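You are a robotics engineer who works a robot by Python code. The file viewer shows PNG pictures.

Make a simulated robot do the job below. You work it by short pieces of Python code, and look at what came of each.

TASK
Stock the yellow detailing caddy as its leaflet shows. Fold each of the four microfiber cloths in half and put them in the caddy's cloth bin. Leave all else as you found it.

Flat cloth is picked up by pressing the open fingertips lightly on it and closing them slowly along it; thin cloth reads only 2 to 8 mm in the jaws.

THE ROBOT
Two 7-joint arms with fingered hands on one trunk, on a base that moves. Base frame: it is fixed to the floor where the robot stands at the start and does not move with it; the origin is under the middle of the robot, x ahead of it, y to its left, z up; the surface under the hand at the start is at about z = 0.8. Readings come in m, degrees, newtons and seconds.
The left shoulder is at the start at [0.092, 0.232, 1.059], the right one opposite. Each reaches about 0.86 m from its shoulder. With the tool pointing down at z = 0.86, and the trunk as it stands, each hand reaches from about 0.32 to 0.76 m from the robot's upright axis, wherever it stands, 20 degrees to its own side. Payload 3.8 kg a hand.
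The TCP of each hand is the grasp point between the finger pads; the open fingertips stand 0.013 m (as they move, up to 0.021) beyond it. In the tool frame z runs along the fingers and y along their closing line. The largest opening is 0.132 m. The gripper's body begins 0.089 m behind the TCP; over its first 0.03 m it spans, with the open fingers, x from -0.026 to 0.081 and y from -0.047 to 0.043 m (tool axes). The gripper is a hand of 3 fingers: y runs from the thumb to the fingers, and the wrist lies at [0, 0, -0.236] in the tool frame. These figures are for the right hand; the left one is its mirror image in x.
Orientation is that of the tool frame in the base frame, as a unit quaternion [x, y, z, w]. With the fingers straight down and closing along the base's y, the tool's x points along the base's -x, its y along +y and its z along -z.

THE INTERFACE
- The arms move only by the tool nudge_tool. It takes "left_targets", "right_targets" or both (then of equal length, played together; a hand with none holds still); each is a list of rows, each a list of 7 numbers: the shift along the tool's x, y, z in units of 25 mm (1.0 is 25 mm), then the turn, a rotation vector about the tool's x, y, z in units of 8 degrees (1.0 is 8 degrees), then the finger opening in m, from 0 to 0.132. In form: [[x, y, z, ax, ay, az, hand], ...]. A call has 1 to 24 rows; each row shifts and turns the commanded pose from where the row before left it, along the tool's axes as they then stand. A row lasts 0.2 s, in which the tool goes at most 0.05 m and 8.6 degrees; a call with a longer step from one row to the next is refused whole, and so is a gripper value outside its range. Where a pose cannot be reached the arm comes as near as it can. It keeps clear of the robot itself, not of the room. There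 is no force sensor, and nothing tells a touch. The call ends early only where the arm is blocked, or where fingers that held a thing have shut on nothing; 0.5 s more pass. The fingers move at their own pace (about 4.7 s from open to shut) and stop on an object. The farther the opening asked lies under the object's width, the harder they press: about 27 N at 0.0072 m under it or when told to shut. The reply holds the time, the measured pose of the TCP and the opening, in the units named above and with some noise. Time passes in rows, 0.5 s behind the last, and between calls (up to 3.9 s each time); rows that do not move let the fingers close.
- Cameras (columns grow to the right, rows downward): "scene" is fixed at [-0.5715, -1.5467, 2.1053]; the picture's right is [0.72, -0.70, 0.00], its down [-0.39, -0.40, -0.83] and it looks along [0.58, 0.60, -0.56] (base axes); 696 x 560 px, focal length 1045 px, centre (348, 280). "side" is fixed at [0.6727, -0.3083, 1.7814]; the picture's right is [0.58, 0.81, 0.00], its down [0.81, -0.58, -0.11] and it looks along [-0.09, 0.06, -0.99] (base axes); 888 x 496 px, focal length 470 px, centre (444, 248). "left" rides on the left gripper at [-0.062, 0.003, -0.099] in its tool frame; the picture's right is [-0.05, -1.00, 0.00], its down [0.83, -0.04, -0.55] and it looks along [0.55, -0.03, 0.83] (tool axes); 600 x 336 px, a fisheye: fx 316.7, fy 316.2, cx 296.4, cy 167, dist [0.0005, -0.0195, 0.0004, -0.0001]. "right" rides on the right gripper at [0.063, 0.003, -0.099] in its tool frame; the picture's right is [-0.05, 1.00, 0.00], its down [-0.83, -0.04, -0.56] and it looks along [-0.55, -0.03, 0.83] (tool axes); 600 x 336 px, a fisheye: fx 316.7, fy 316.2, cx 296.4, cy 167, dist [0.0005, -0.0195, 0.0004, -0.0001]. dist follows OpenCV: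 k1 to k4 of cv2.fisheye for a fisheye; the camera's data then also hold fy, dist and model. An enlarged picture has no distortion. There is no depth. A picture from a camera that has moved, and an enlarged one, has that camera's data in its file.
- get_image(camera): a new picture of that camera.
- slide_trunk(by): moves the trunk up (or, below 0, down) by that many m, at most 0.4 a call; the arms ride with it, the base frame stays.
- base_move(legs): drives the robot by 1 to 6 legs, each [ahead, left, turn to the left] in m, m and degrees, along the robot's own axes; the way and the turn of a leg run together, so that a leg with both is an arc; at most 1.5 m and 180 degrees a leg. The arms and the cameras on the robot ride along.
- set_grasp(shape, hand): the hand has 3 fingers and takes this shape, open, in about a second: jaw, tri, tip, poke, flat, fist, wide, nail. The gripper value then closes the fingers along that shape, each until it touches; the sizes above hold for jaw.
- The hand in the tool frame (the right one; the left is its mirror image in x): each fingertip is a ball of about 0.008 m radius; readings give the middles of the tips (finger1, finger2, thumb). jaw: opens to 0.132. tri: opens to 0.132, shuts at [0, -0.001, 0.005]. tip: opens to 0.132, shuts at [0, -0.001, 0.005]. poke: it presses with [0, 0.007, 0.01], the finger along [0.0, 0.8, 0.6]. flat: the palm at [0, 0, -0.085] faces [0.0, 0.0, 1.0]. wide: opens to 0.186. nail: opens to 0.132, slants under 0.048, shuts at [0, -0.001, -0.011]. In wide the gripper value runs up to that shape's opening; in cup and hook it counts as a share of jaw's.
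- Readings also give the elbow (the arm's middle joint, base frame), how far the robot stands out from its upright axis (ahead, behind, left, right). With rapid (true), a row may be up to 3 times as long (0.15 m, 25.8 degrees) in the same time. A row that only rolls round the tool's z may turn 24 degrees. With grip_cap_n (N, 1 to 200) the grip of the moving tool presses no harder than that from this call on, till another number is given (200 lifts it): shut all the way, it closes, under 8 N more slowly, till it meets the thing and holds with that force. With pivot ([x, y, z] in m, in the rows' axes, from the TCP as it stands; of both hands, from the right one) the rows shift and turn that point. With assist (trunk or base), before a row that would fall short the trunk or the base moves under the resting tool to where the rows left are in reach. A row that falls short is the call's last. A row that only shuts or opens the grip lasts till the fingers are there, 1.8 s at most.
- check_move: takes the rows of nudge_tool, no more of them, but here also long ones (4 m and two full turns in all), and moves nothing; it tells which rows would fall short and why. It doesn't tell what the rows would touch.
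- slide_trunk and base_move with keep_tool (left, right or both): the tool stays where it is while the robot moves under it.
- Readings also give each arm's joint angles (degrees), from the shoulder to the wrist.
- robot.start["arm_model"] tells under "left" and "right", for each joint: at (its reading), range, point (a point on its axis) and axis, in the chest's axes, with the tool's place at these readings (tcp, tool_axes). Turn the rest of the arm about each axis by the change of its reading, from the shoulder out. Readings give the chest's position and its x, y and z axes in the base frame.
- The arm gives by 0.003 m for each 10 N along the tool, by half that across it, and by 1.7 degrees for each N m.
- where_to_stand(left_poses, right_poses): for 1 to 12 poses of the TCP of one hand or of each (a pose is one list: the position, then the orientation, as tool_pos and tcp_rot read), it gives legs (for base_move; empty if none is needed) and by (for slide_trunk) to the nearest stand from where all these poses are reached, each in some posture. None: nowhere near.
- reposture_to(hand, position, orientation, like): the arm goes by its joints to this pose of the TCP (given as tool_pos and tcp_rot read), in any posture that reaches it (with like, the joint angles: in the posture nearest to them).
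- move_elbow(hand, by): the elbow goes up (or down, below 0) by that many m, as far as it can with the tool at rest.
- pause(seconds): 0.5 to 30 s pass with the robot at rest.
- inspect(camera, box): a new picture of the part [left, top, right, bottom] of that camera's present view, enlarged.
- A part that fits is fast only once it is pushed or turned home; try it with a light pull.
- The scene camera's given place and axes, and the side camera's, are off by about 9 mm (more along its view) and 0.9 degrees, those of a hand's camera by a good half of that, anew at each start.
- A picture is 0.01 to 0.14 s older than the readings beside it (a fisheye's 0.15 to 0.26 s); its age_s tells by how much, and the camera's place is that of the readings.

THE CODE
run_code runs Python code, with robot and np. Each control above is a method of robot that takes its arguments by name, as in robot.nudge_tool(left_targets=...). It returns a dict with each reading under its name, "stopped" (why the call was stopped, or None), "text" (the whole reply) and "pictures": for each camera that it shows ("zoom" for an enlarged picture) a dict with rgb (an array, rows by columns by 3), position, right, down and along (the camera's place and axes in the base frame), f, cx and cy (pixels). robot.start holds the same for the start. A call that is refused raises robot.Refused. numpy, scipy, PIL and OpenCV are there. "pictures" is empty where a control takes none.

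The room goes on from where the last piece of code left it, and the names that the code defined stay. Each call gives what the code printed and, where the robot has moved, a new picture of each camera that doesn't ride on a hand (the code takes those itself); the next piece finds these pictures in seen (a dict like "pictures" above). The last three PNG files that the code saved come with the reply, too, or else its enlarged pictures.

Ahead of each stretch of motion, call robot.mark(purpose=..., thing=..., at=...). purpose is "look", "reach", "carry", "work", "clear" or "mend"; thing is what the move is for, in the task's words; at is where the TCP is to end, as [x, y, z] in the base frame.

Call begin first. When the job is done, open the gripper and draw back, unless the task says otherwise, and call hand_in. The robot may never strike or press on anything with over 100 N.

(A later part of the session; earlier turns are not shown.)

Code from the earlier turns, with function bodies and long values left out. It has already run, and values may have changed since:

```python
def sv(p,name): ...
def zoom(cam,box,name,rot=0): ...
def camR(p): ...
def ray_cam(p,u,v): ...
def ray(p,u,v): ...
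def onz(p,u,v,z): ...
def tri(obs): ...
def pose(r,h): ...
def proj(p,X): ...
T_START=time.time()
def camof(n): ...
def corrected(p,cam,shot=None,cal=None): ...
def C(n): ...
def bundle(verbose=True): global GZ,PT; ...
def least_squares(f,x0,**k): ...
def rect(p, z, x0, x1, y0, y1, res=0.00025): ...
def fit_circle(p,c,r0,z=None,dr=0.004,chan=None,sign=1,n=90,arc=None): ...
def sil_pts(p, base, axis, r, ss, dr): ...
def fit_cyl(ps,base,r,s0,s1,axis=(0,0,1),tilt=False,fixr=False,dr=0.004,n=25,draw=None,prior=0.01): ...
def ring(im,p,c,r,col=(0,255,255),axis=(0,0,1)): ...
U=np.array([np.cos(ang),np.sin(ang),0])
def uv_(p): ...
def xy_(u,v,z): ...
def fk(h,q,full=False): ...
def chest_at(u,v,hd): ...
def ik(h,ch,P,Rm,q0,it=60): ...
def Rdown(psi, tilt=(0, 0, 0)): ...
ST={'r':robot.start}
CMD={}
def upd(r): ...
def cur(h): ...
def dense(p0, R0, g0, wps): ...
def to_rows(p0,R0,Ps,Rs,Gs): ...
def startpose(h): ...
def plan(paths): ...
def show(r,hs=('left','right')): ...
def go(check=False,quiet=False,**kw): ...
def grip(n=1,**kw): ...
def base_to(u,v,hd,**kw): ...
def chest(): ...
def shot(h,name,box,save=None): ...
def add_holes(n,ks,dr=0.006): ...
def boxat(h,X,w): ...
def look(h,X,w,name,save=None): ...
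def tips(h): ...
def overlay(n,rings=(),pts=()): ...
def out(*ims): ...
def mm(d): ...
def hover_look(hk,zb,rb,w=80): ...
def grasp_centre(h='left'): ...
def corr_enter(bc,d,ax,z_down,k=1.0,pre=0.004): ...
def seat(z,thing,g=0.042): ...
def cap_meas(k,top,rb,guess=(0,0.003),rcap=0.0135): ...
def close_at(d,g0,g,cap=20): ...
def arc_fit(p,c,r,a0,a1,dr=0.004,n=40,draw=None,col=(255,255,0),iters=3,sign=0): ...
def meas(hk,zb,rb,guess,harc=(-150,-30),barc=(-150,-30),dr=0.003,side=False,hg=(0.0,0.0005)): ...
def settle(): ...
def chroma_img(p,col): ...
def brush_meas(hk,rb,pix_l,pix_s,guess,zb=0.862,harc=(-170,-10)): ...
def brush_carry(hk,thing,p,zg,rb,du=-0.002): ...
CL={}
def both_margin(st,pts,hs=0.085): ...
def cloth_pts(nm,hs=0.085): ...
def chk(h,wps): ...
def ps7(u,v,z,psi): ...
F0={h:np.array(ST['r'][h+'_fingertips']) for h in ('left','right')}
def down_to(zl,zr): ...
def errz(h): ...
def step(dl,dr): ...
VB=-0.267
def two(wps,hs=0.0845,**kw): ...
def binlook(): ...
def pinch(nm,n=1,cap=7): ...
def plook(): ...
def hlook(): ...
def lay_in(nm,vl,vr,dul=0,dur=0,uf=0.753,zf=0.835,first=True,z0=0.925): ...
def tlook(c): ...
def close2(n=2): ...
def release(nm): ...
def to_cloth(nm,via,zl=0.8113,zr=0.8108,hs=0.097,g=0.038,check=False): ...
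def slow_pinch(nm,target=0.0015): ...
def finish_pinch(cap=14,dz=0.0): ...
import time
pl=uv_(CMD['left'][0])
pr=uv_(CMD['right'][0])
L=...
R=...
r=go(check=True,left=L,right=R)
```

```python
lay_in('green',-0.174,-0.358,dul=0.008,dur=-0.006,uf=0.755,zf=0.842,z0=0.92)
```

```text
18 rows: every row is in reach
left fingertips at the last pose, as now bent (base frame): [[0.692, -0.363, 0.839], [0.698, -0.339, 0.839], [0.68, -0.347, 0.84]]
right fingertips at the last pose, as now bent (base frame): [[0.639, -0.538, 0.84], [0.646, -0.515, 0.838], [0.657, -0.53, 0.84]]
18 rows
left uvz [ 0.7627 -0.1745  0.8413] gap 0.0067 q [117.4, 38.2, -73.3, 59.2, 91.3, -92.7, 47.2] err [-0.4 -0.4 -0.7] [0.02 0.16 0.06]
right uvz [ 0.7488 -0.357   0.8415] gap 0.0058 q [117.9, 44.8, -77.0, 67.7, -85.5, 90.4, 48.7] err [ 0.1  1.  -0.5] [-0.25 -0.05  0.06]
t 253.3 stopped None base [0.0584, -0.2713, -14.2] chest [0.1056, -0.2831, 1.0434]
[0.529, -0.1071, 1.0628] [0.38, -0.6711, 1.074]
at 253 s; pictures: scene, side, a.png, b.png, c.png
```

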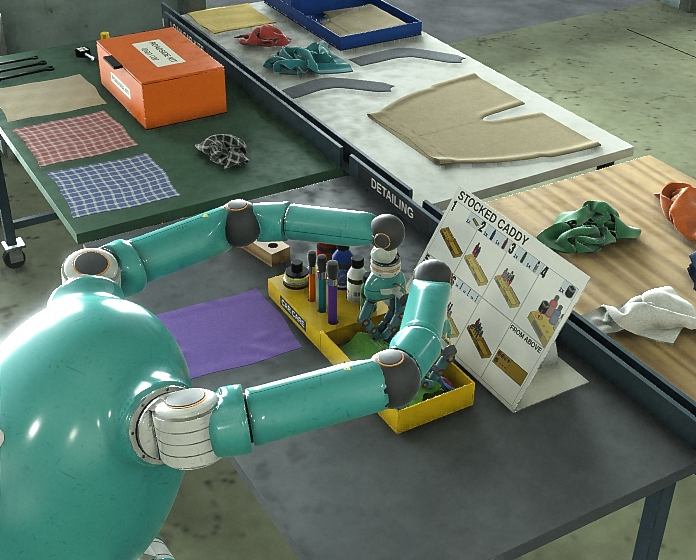

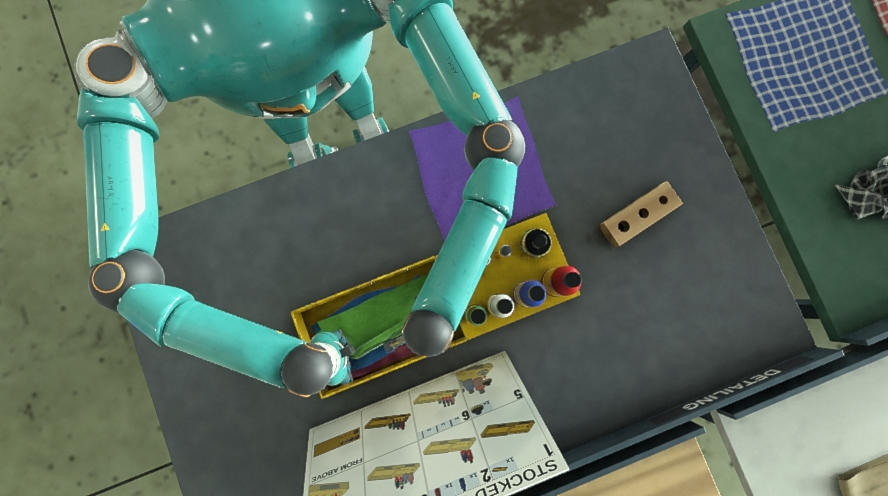

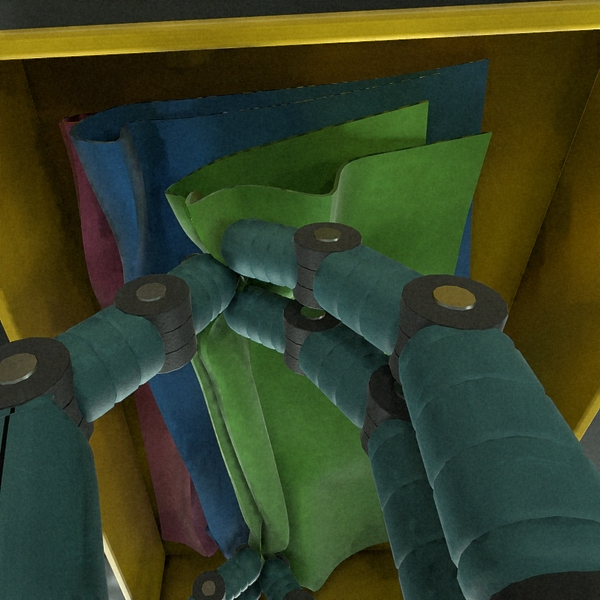

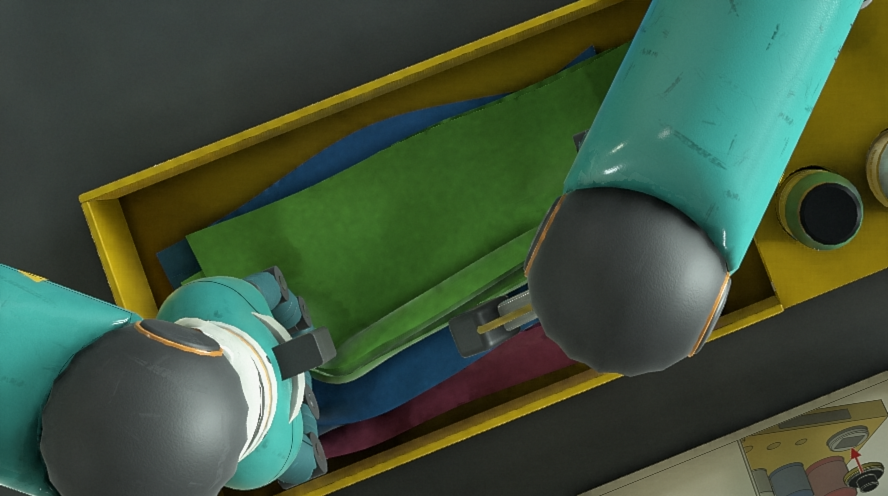

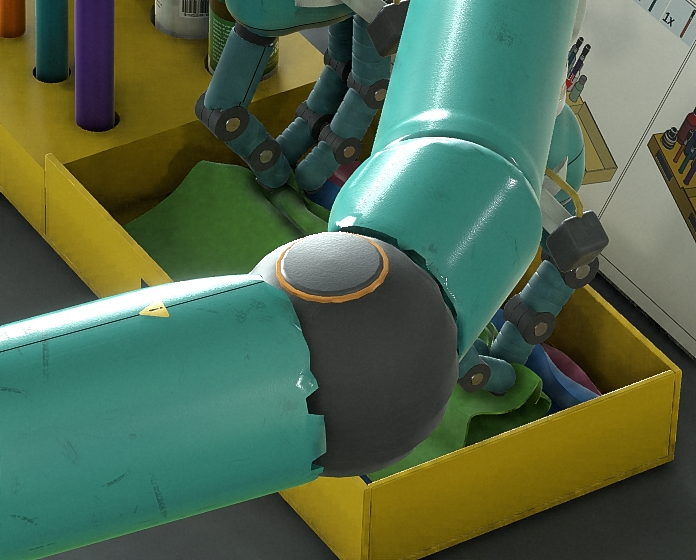

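```python
a=onz(C('ra'),428,101,0.82); b=onz(C('ra'),491,132,0.823); print(uv_(a),uv_(b),np.linalg.norm(a-b))
look('left',xy_(0.70,-0.15,0.82),168,'la'); out(overlay('la'))
```

```text
[ 0.6999 -0.3987  0.82  ] [ 0.6824 -0.3905  0.823 ] 0.01959033806596307
at 253 s; pictures: a.png
```

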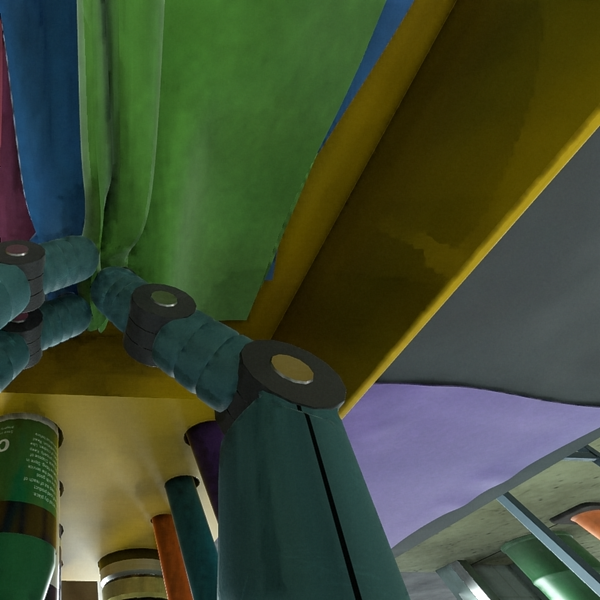

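```python
release('green')
```

```text
left uvz [ 0.7625 -0.1741  0.8412] gap 0.0214 q [117.4, 38.3, -73.3, 59.4, 91.2, -92.7, 47.3] err [-0.5  0.  -0.8] [0.09 0.07 0.06]
right uvz [ 0.7486 -0.3571  0.8415] gap 0.0192 q [117.9, 44.8, -77.0, 67.9, -85.6, 90.3, 48.8] err [-0.1  0.9 -0.5] [-0.18 -0.14 -0.03]
t 254.4 stopped None base [0.0584, -0.2713, -14.2] chest [0.1055, -0.2831, 1.0434]
5 rows
left uvz [ 0.7529 -0.1744  0.8967] gap 0.0365 q [122.5, 40.3, -73.1, 61.3, 94.8, -97.0, 48.8] err [-0.2 -0.4 -0.3] [0.09 0.07 0.06]
right uvz [ 0.7392 -0.3574  0.8976] gap 0.0346 q [122.4, 46.7, -75.2, 69.3, -83.0, 95.6, 49.9] err [0.4 0.5 0.6] [-0.18 -0.14 -0.03]
t 256.0 stopped None base [0.0584, -0.2713, -14.2] chest [0.1057, -0.2831, 1.0435]
at 256 s; pictures: scene, side, a.png, b.png, c.png
```

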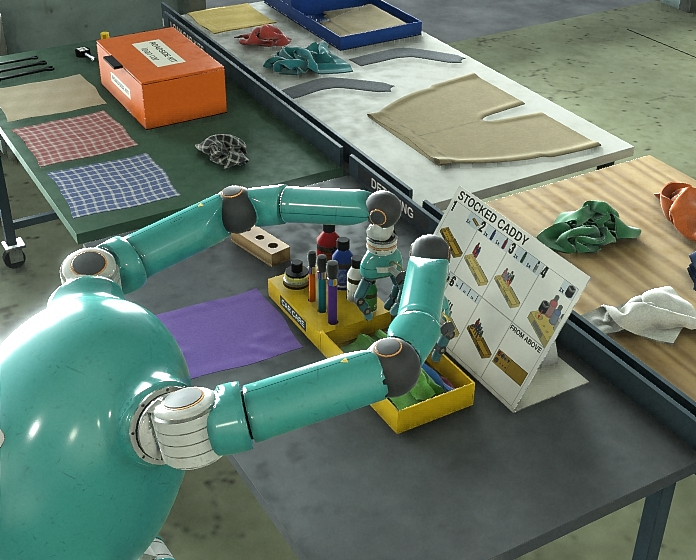

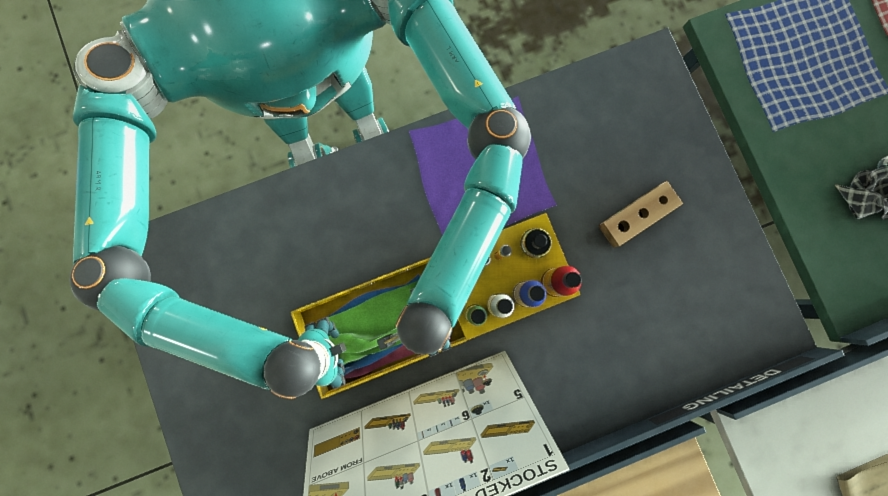

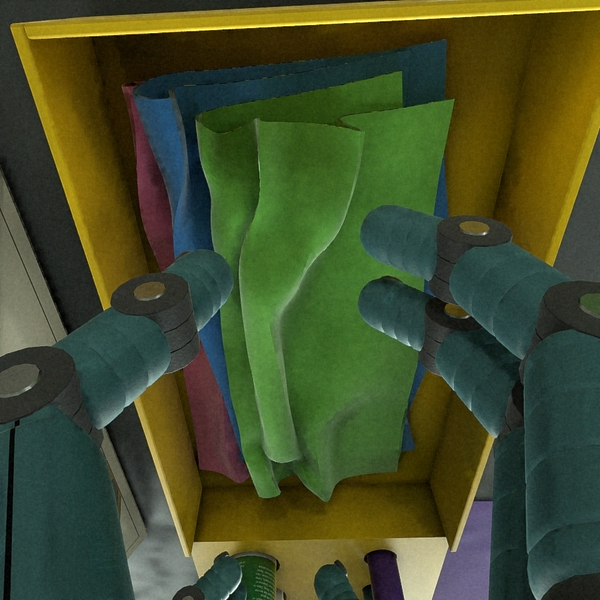

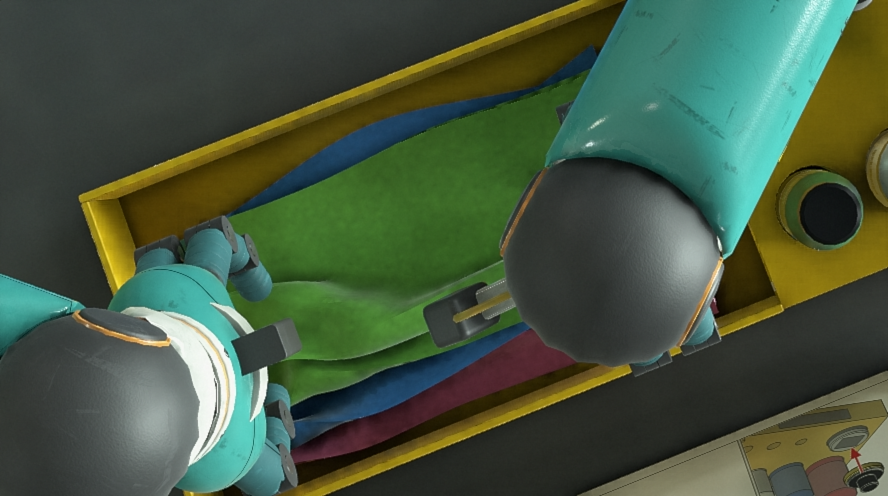

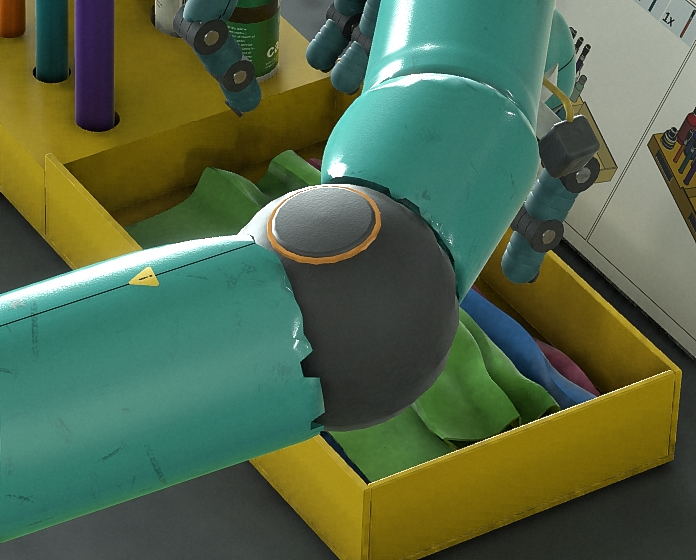

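```python
look('right',xy_(0.735,-0.36,0.82),110,'rb'); look('left',xy_(0.735,-0.17,0.82),130,'lb'); look('right',xy_(0.735,-0.2,0.82),70,'rc')
out(overlay('rb'),overlay('lb'),overlay('rc'))
for p,z in [((402,71),0.818),((454,99),0.82),((197,118),0.825),((260,119),0.835),((365,130),0.835),((340,118),0.825),((398,471),0.82),((275,497),0.83),((325,501),0.83),((240,260),0.835),((213,260),0.825),((420,340),0.82)]:
    print(p,uv_(onz(C('ra'),*p,z)))
```

```text
(402, 71) [ 0.6973 -0.398   0.818 ]
(454, 99) [ 0.6771 -0.3878  0.82  ]
(197, 118) [ 0.7745 -0.3867  0.825 ]
(260, 119) [ 0.7501 -0.3872  0.835 ]
(365, 130) [ 0.7126 -0.3817  0.835 ]
(340, 118) [ 0.7206 -0.3841  0.825 ]
(398, 471) [ 0.6765 -0.158   0.82  ]
(275, 497) [ 0.7589 -0.1477  0.83  ]
(325, 501) [ 0.7257 -0.1416  0.83  ]
(240, 260) [ 0.7631 -0.3305  0.835 ]
(213, 260) [ 0.7768 -0.3256  0.825 ]
(420, 340) [ 0.6756 -0.2702  0.82  ]
at 256 s; pictures: a.png, b.png, c.png
```

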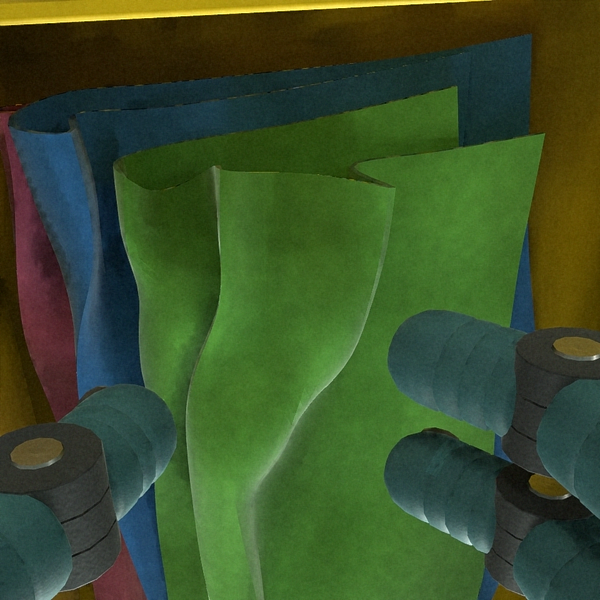

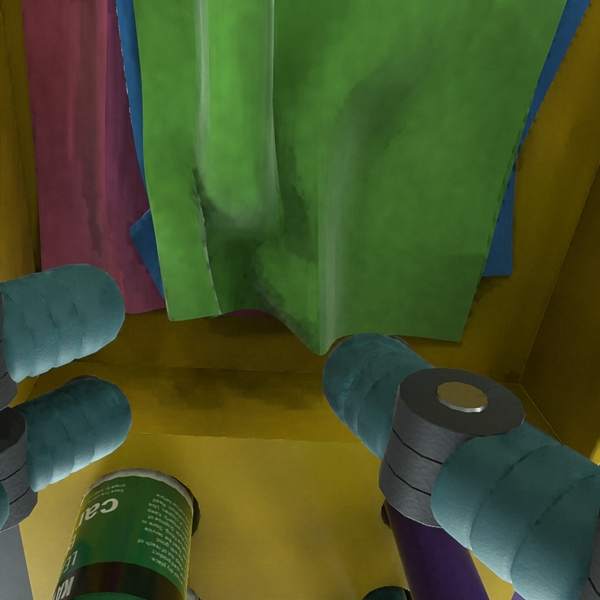

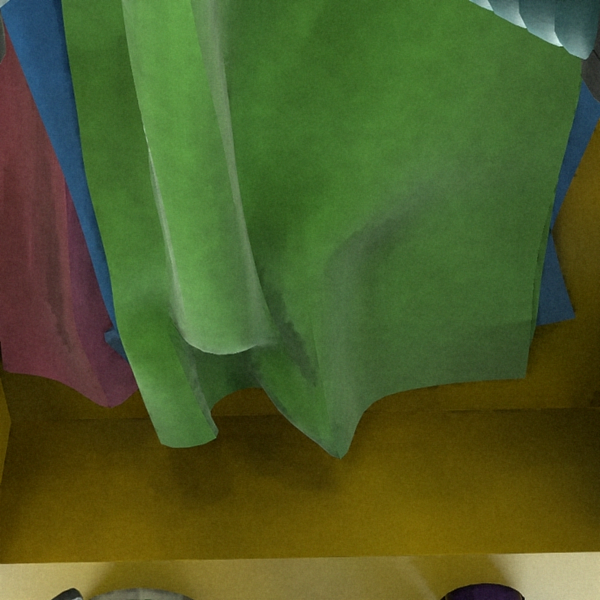

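```python
def T(*a):
    try:
        r=tri(*a); print(r if not isinstance(r,tuple) else (uv_(r[0]),r[1:]), uv_(r) if not isinstance(r,tuple) else '')
    except Exception as e: print('err',e)
def tri2(obs):
    A=np.zeros((3,3)); b=np.zeros(3)
    for n,x,y in obs:
        p=onz(C(n),x,y,0.80); q=onz(C(n),x,y,0.85); d=(q-p)/np.linalg.norm(q-p); M=np.eye(3)-np.outer(d,d); A+=M; b+=M@p
    return uv_(np.linalg.solve(A,b))
print('left corner',tri2([('lb',461,341),('rc',526,376)]))
print('left peak',tri2([('lb',321,354),('rc',341,458)]))
print('left fold',tri2([('lb',170,320),('rc',163,445)]))
print('blue corner',tri2([('lb',512,275),('rc',574,318)]))
print('omega near R',tri2([('rb',395,187),('sa',449,441)]))
print('omega far R',tri2([('rb',219,168),('sa',520,421)]))
print('fold R',tri2([('rb',116,162),('sa',559,408)]))
for p in [(200,150),(272,150),(140,150),(335,200)]: print(p,uv_(onz(C('lb'),*p,0.832)))
print(time.time()-T_START)
```

```text
left corner [ 0.6714 -0.1377  0.8065]
left peak [ 0.7236 -0.1453  0.8333]
left fold [ 0.7677 -0.1544  0.8341]
blue corner [ 0.6614 -0.1622  0.8067]
omega near R [ 0.7122 -0.3804  0.8291]
omega far R [ 0.7505 -0.3852  0.8283]
fold R [ 0.7723 -0.3872  0.8287]
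(200, 150) [ 0.7595 -0.1999  0.832 ]
(272, 150) [ 0.742  -0.2008  0.832 ]
(140, 150) [ 0.7742 -0.1991  0.832 ]
(335, 200) [ 0.7248 -0.1896  0.832 ]
4525.0040962696075
at 256 s; pictures: none, as the robot has not moved
```

```python
L=[dict(p=xy_(0.704,-0.182,0.862),g=0.013,v=0.1,b=0.015),dict(p=xy_(0.702,-0.182,0.831),v=0.06,b=0.004),dict(p=xy_(0.764,-0.182,0.832),v=0.05,b=0.003),dict(p=xy_(0.757,-0.18,0.897),v=0.1)]
R=[dict(p=xy_(0.697,-0.355,0.862),g=0.013,v=0.1,b=0.015),dict(p=xy_(0.692,-0.355,0.831),v=0.06,b=0.004),dict(p=xy_(0.753,-0.355,0.832),v=0.05,b=0.003),dict(p=xy_(0.745,-0.357,0.897),v=0.1)]
r=go(check=True,left=L,right=R)
if 'every row' in r['text']:
    robot.mark(purpose='work',thing='green microfiber cloth',at=L[-2]['p'].tolist())
    go(left=L,right=R); binlook()
```

```text
17 rows: every row is in reach
left fingertips at the last pose, as now bent (base frame): [[0.714, -0.374, 0.892], [0.72, -0.351, 0.892], [0.665, -0.35, 0.893]]
right fingertips at the last pose, as now bent (base frame): [[0.61, -0.53, 0.892], [0.616, -0.507, 0.891], [0.664, -0.531, 0.893]]
17 rows
left uvz [ 0.7565 -0.1798  0.8968] gap 0.0131 q [123.0, 38.9, -73.2, 59.0, 94.6, -97.2, 47.9] err [-0.5  0.3 -0.2] [0.09 0.07 0.06]
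right uvz [ 0.7448 -0.3562  0.8974] gap 0.0128 q [123.4, 45.9, -76.7, 67.1, -82.1, 95.0, 48.7] err [0.  0.8 0.4] [-0.18 -0.14 -0.03]
t 260.0 stopped None base [0.0584, -0.2713, -14.2] chest [0.1056, -0.2829, 1.0426]
at 260 s; pictures: scene, side, a.png, b.png, c.png
```

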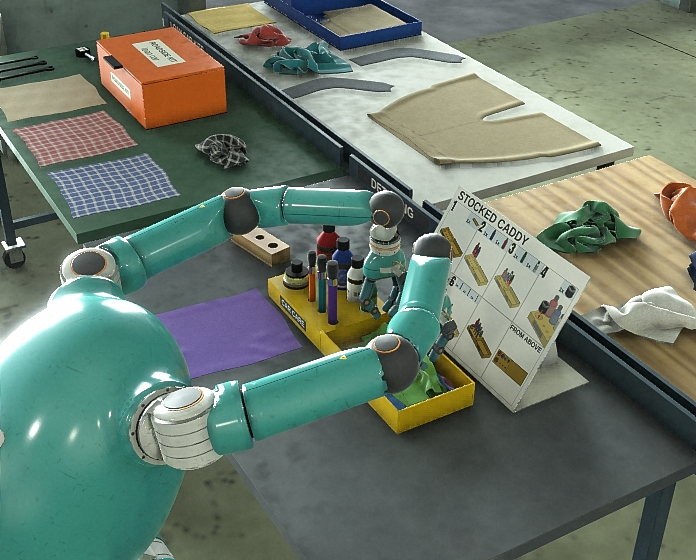

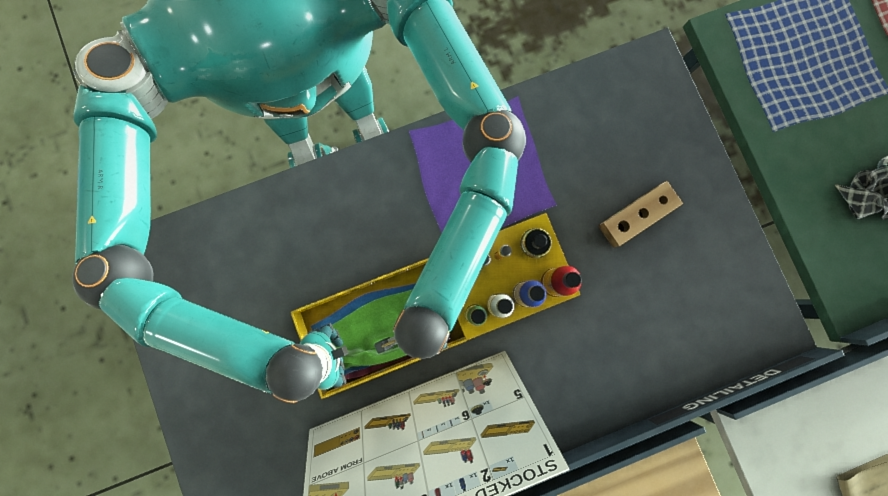

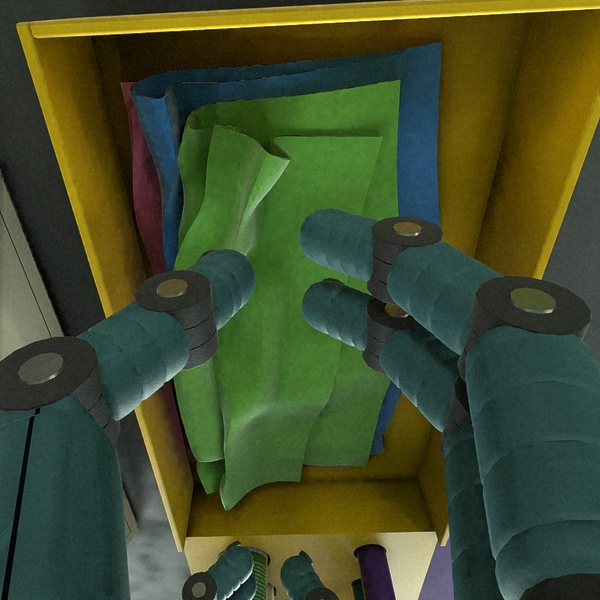

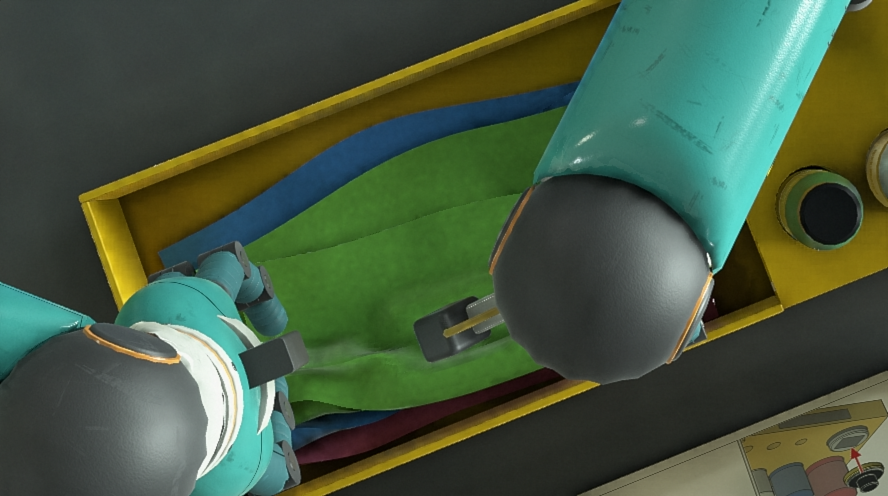

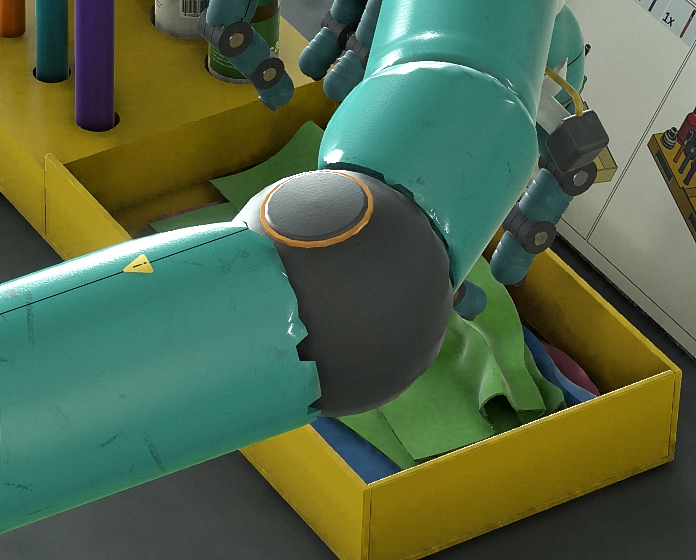

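```python
for n,p in [('topR',(381,137)),('botR',(400,81)),('topL',(300,482)),('botL',(366,466)),('ridgeR',(262,190)),('ridgeL',(228,470)),('top mid',(340,370)),('foldR',(182,130)),('foldL',(200,470))]: print(n,uv_(onz(C('ra'),*p,0.818 if 'ridge' not in n else 0.83)))
print('topL',tri2([('ra',300,482),('sa',210,180)]))
L=[dict(p=xy_(0.755,-0.19,0.84),v=0.1),dict(p=xy_(0.755,-0.19,0.829),v=0.03)]
R=[dict(p=xy_(0.727,-0.35,0.84),v=0.1),dict(p=xy_(0.727,-0.35,0.829),v=0.03)]
robot.mark(purpose='mend',thing='green microfiber cloth',at=L[-1]['p'].tolist())
go(left=L,right=R)
print([errz(h) for h in F0]); 
for h in F0: print(h,ST['r'][h+'_fingertips'])
look('right',xy_(0.73,-0.35,0.818),130,'ra'); look('left',xy_(0.745,-0.19,0.818),130,'la'); out(np.hstack([overlay('la'),overlay('ra')]))
```

```text
topR [ 0.7011 -0.3737  0.818 ]
botR [ 0.6959 -0.394   0.818 ]
topL [ 0.7353 -0.1404  0.818 ]
botL [ 0.6903 -0.1567  0.818 ]
ridgeR [ 0.7502 -0.3582  0.83  ]
ridgeL [ 0.782  -0.1737  0.83  ]
top mid [ 0.712  -0.2462  0.818 ]
foldR [ 0.7813 -0.3804  0.818 ]
foldL [ 0.8038 -0.1573  0.818 ]
topL [ 0.7349 -0.1282  0.8102]
6 rows
left uvz [ 0.7545 -0.1901  0.8287] gap 0.0131 q [116.8, 37.0, -73.9, 61.0, 90.9, -91.6, 49.9] err [-0.5  0.1 -0.3] [0.09 0.07 0.06]
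right uvz [ 0.7268 -0.349   0.8285] gap 0.0128 q [117.2, 46.7, -78.2, 75.1, -85.4, 88.4, 53.9] err [ 0.   1.  -0.5] [-0.25 -0.05 -0.03]
t 261.6 stopped None base [0.0584, -0.2713, -14.2] chest [0.1056, -0.2829, 1.0426]
[np.float64(-0.00029999999999996696), np.float64(-0.0004999999999999449)]
left [[-0.0113, 0.0139, 0.0052], [0.0122, 0.0138, 0.0047], [0.0001, -0.0153, 0.0036]]
right [[0.0123, 0.0135, 0.0052], [-0.0125, 0.0152, 0.0055], [-0.0003, -0.0155, 0.0038]]
at 262 s; pictures: scene, side, a.png
```

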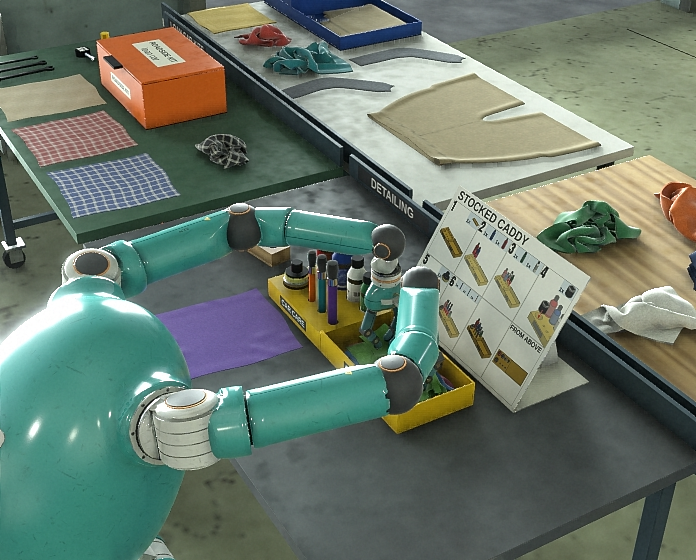

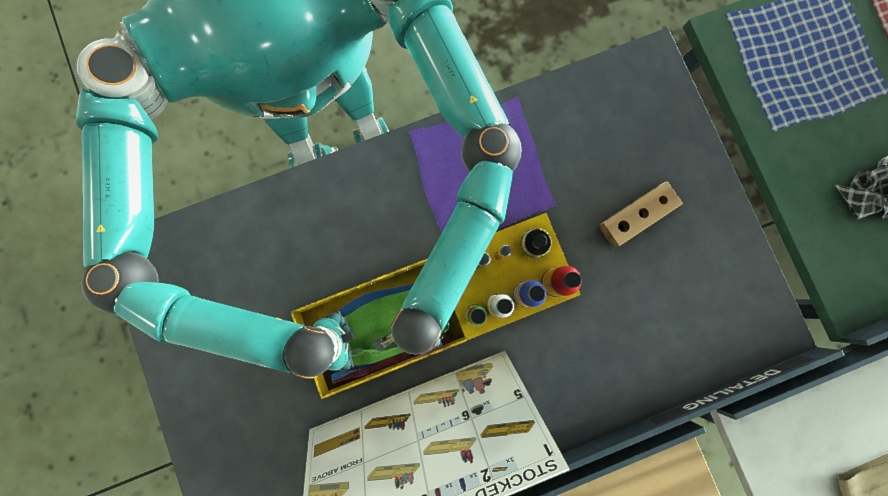

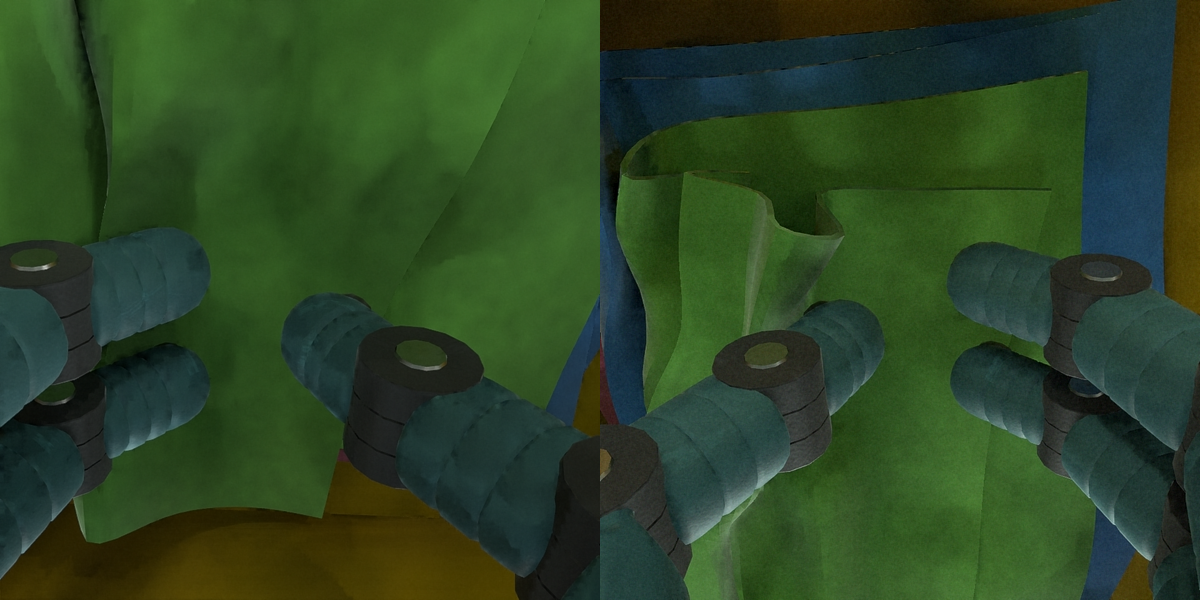

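```python
z={'left':0.829,'right':0.829}; P={'left':(0.755,-0.19),'right':(0.727,-0.35)}
for k in range(4):
    todo={h:[dict(p=xy_(*P[h],z[h]-0.002),v=0.02)] for h in F0 if errz(h)<0.0002 and z[h]>0.8215}
    if not todo: break
    for h in todo: z[h]-=0.002
    go(**todo); print(z,[errz(h) for h in F0])
for h in F0: print(h,ST['r'][h+'_fingertips'])
L=[dict(p=xy_(0.703,-0.196,z['left']),v=0.04)]
R=[dict(p=xy_(0.705,-0.358,z['right']),v=0.04)]
robot.mark(purpose='mend',thing='green microfiber cloth',at=L[-1]['p'].tolist())
go(left=L,right=R)
look('right',xy_(0.73,-0.35,0.818),150,'ra'); look('left',xy_(0.735,-0.19,0.818),150,'la'); look('side',xy_(0.73,VB,0.82),62,'da'); out(np.hstack([overlay('la'),overlay('ra')]),overlay('da'))
```

```text
1 rows
left uvz [ 0.7542 -0.19    0.8266] gap 0.0131 q [116.6, 37.0, -73.9, 61.1, 90.8, -91.4, 49.9] err [-0.7  0.2 -0.4] [0.09 0.07 0.06]
right uvz [ 0.727  -0.3491  0.8273] gap 0.0128 q [117.1, 46.6, -78.2, 75.1, -85.4, 88.3, 53.9] err [0.2 0.9 0.3] [-0.18 -0.14 -0.03]
t 262.2 stopped None base [0.0584, -0.2713, -14.2] chest [0.1056, -0.2829, 1.0426]
{'left': 0.827, 'right': 0.827} [np.float64(-0.00039999999999995595), np.float64(0.000300000000000078)]
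1 rows
left uvz [ 0.7544 -0.1903  0.8247] gap 0.0131 q [116.5, 37.0, -73.9, 61.1, 90.7, -91.2, 50.0] err [-0.6 -0.1 -0.3] [0.09 0.07 0.06]
t 262.7 stopped None base [0.0584, -0.2713, -14.2] chest [0.1056, -0.2829, 1.0426]
{'left': 0.825, 'right': 0.827} [np.float64(-0.00029999999999996696), np.float64(0.0)]
1 rows
left uvz [ 0.7544 -0.1901  0.8229] gap 0.0131 q [116.3, 36.9, -73.9, 61.1, 90.6, -91.1, 50.0] err [-0.6  0.1 -0.1] [0.09 0.07 0.06]
right uvz [ 0.7267 -0.3492  0.825 ] gap 0.0128 q [116.9, 46.6, -78.3, 75.1, -85.6, 88.1, 53.9] err [-0.1  0.9  0. ] [-0.25 -0.05 -0.03]
t 263.2 stopped None base [0.0584, -0.2713, -14.2] chest [0.1056, -0.2829, 1.0426]
{'left': 0.823, 'right': 0.825} [np.float64(-9.999999999998899e-05), np.float64(0.0)]
1 rows
left uvz [ 0.7543 -0.1902  0.8224] gap 0.0131 q [116.2, 36.9, -73.9, 61.2, 90.5, -91.0, 50.0] err [-0.7 -0.   1.4] [ 0.07 -0.09  0.06]
right uvz [ 0.7271 -0.3491  0.8235] gap 0.0131 q [116.7, 46.5, -78.3, 75.0, -85.7, 87.9, 53.9] err [0.3 0.9 0.5] [-0.18 -0.14 -0.03]
t 263.8 stopped None base [0.0584, -0.2713, -14.2] chest [0.1052, -0.2828, 1.0427]
{'left': 0.821, 'right': 0.823} [np.float64(0.0014000000000000679), np.float64(0.000500000000000056)]
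left [[-0.0113, 0.0139, 0.0052], [0.0122, 0.0138, 0.0047], [0.0001, -0.0153, 0.0036]]
right [[0.0123, 0.0135, 0.0052], [-0.0125, 0.0152, 0.0055], [-0.0003, -0.0155, 0.0038]]
7 rows
left uvz [ 0.7029 -0.1959  0.8226] gap 0.0134 q [115.2, 42.8, -74.3, 78.8, 91.5, -90.2, 61.7] err [-0.1  0.1  1.6] [ 0.07 -0.09  0.06]
right uvz [ 0.7054 -0.3572  0.8232] gap 0.0131 q [116.0, 50.3, -78.0, 82.6, -85.6, 87.6, 57.6] err [0.6 0.7 0.2] [-0.09 -0.07 -0.03]
t 265.8 stopped None base [0.0584, -0.2713, -14.2] chest [0.1054, -0.2828, 1.0427]
at 266 s; pictures: scene, side, a.png, b.png
```

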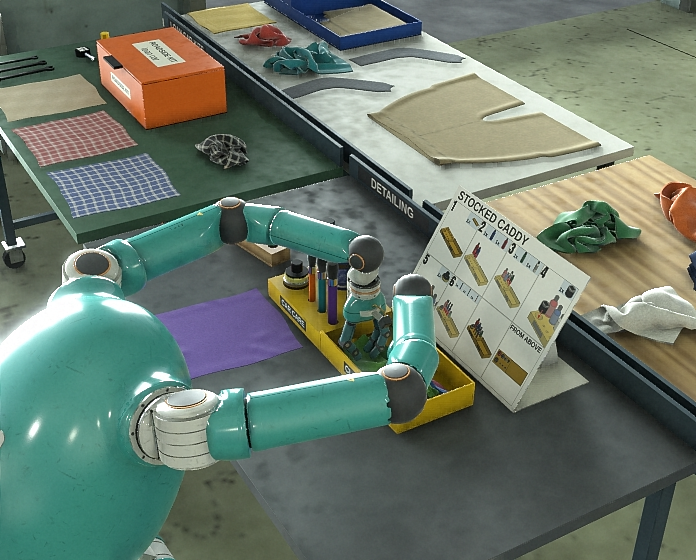

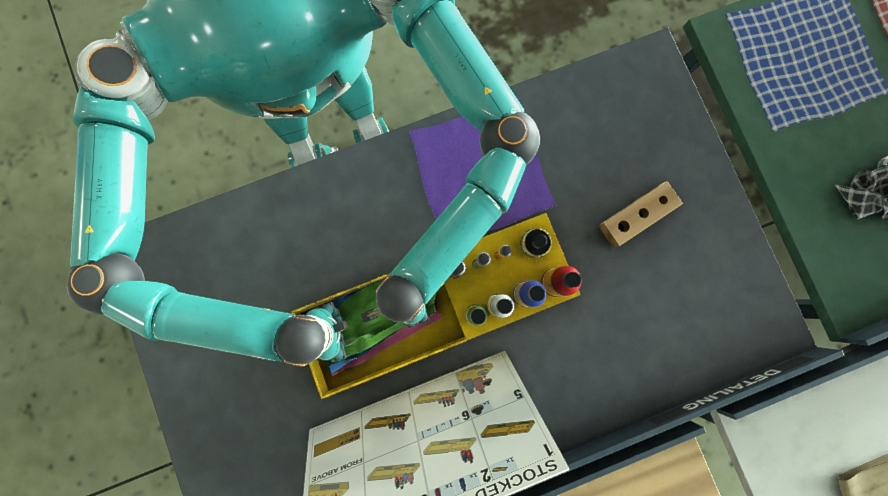

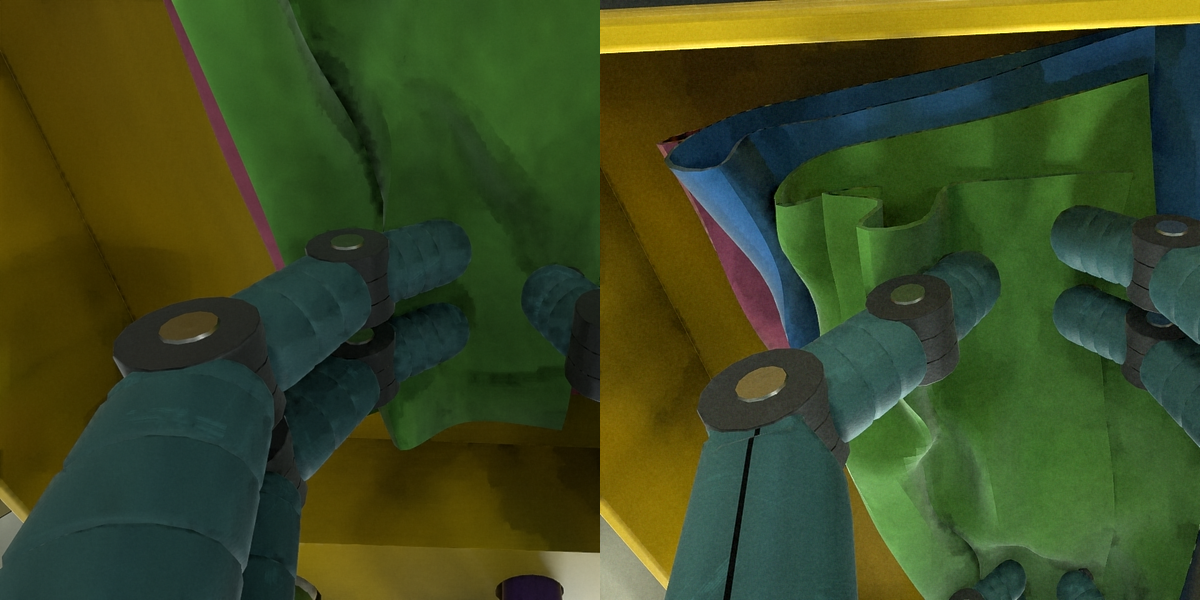

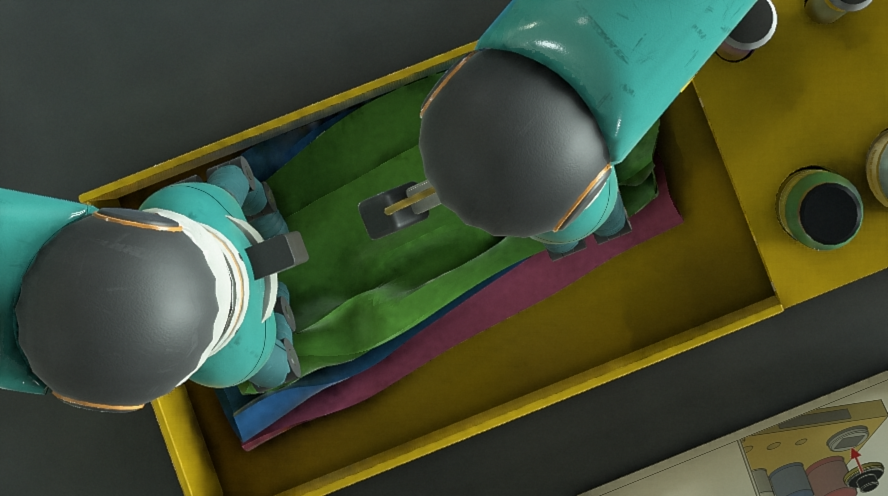

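```python
L=[dict(p=xy_(0.745,-0.192,0.821),v=0.05),dict(p=xy_(0.745,-0.19,0.89),v=0.1,g=0.03)]
R=[dict(p=xy_(0.718,-0.352,0.8225),v=0.05),dict(p=xy_(0.725,-0.352,0.89),v=0.1,g=0.03)]
L[0]['g']=0.013; R[0]['g']=0.013
robot.mark(purpose='mend',thing='stack of folded cloths',at=L[0]['p'].tolist())
go(left=L,right=R)
look('right',xy_(0.73,-0.32,0.818),168,'ra'); look('left',xy_(0.725,-0.18,0.818),150,'la'); look('side',xy_(0.73,VB,0.82),62,'da'); look('scene',xy_(0.73,VB,0.84),68,'sa'); out(np.hstack([overlay('la'),overlay('ra')]),overlay('da'),overlay('sa')); print(time.time()-T_START)
```

```text
9 rows
left uvz [ 0.7453 -0.1904  0.8897] gap 0.0291 q [122.2, 39.1, -73.2, 62.8, 94.6, -96.3, 51.3] err [ 0.2 -0.4 -0.3] [0.09 0.07 0.06]
right uvz [ 0.7252 -0.3509  0.8898] gap 0.0291 q [122.0, 47.8, -75.8, 74.0, -82.4, 94.3, 53.3] err [ 0.4  1.  -0.2] [-0.25 -0.05 -0.03]
t 268.1 stopped None base [0.0584, -0.2713, -14.2] chest [0.1053, -0.283, 1.0432]
4729.543843269348
at 268 s; pictures: scene, side, a.png, b.png, c.png
```

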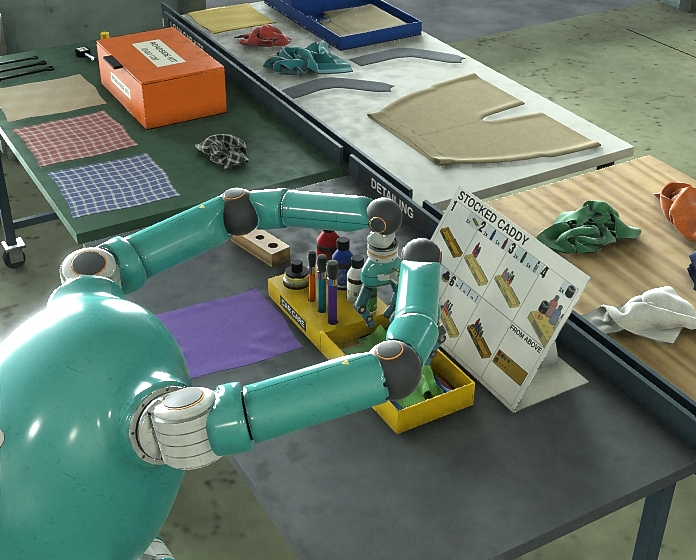

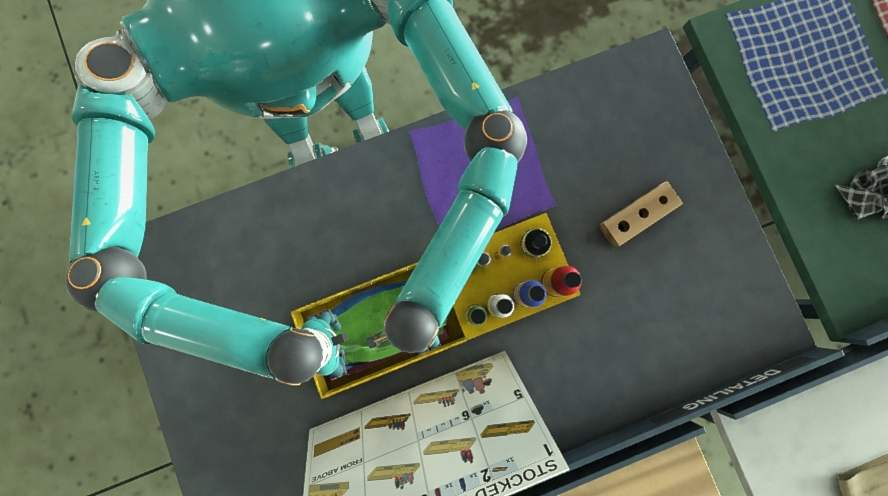

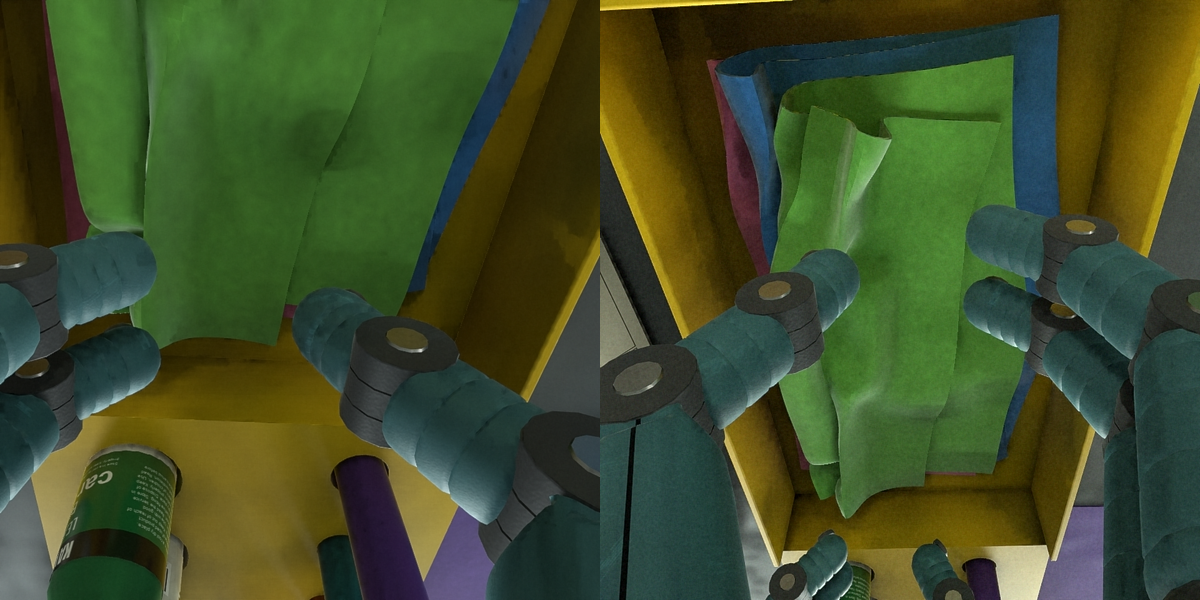

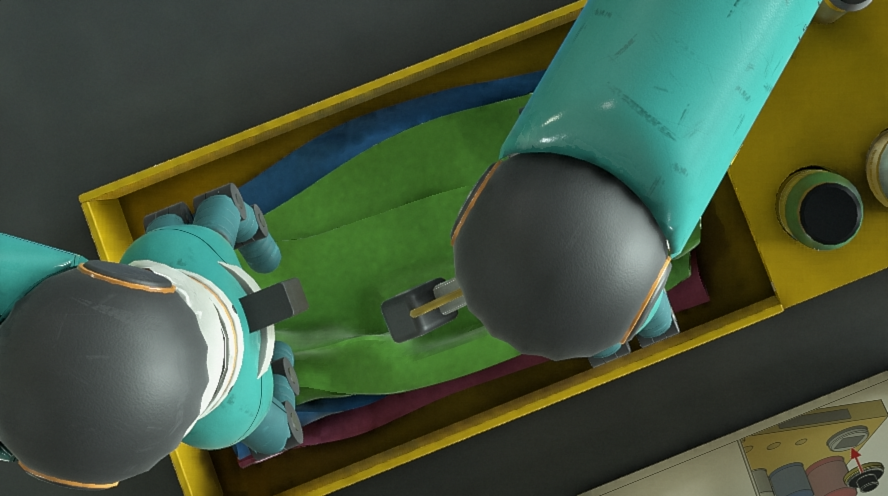

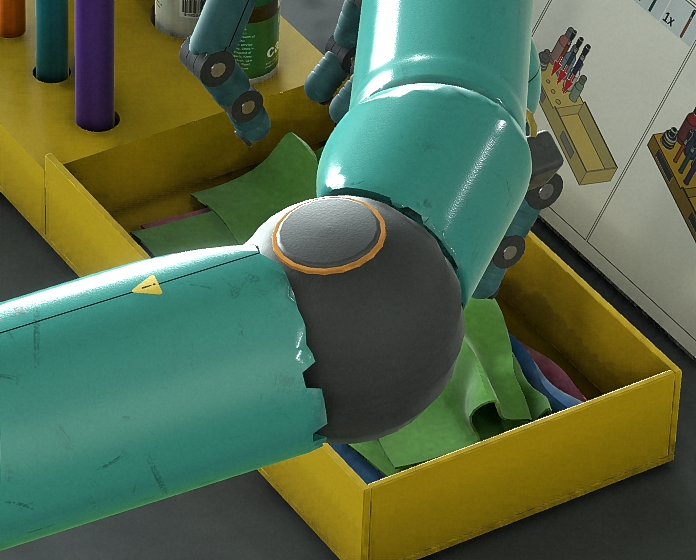

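```python
for n,p in [('crest a',(146,200)),('crest b',(135,320)),('bulge',(75,150)),('top edge',(300,250)),('bot edge',(420,270))]: print(n,uv_(onz(C('la'),*p,0.828 if 'edge' not in n else 0.813)))
for n,p in [('omega near',(288,140)),('omega far',(250,125)),('omega mid',(255,175)),('second',(212,108)),('top corner',(400,122)),('bot corner',(412,57))]: print(n,uv_(onz(C('ra'),*p,0.828 if 'corner' not in n else 0.813)))
print('omega',tri2([('ra',290,139),('sa',469,410)]),'crest',tri2([('ra',248,517),('sa',290,133)]))
t=Rdown(0,(0,6,0)); print(t.apply([0,0,1])@U)
```

```text
crest a [ 0.7689 -0.197   0.828 ]
crest b [ 0.7746 -0.1533  0.828 ]
bulge [ 0.789  -0.2108  0.828 ]
top edge [ 0.7168 -0.1765  0.813 ]
bot edge [ 0.6716 -0.1708  0.813 ]
omega near [ 0.7319 -0.3726  0.828 ]
omega far [ 0.745  -0.3784  0.828 ]
omega mid [ 0.7451 -0.3604  0.828 ]
second [ 0.7576 -0.3847  0.828 ]
top corner [ 0.689  -0.3734  0.813 ]
bot corner [ 0.6865 -0.3955  0.813 ]
omega [ 0.7299 -0.3737  0.8349] crest [ 0.7711 -0.146   0.8374]
-0.10452846326765347
at 268 s; pictures: none, as the robot has not moved
```

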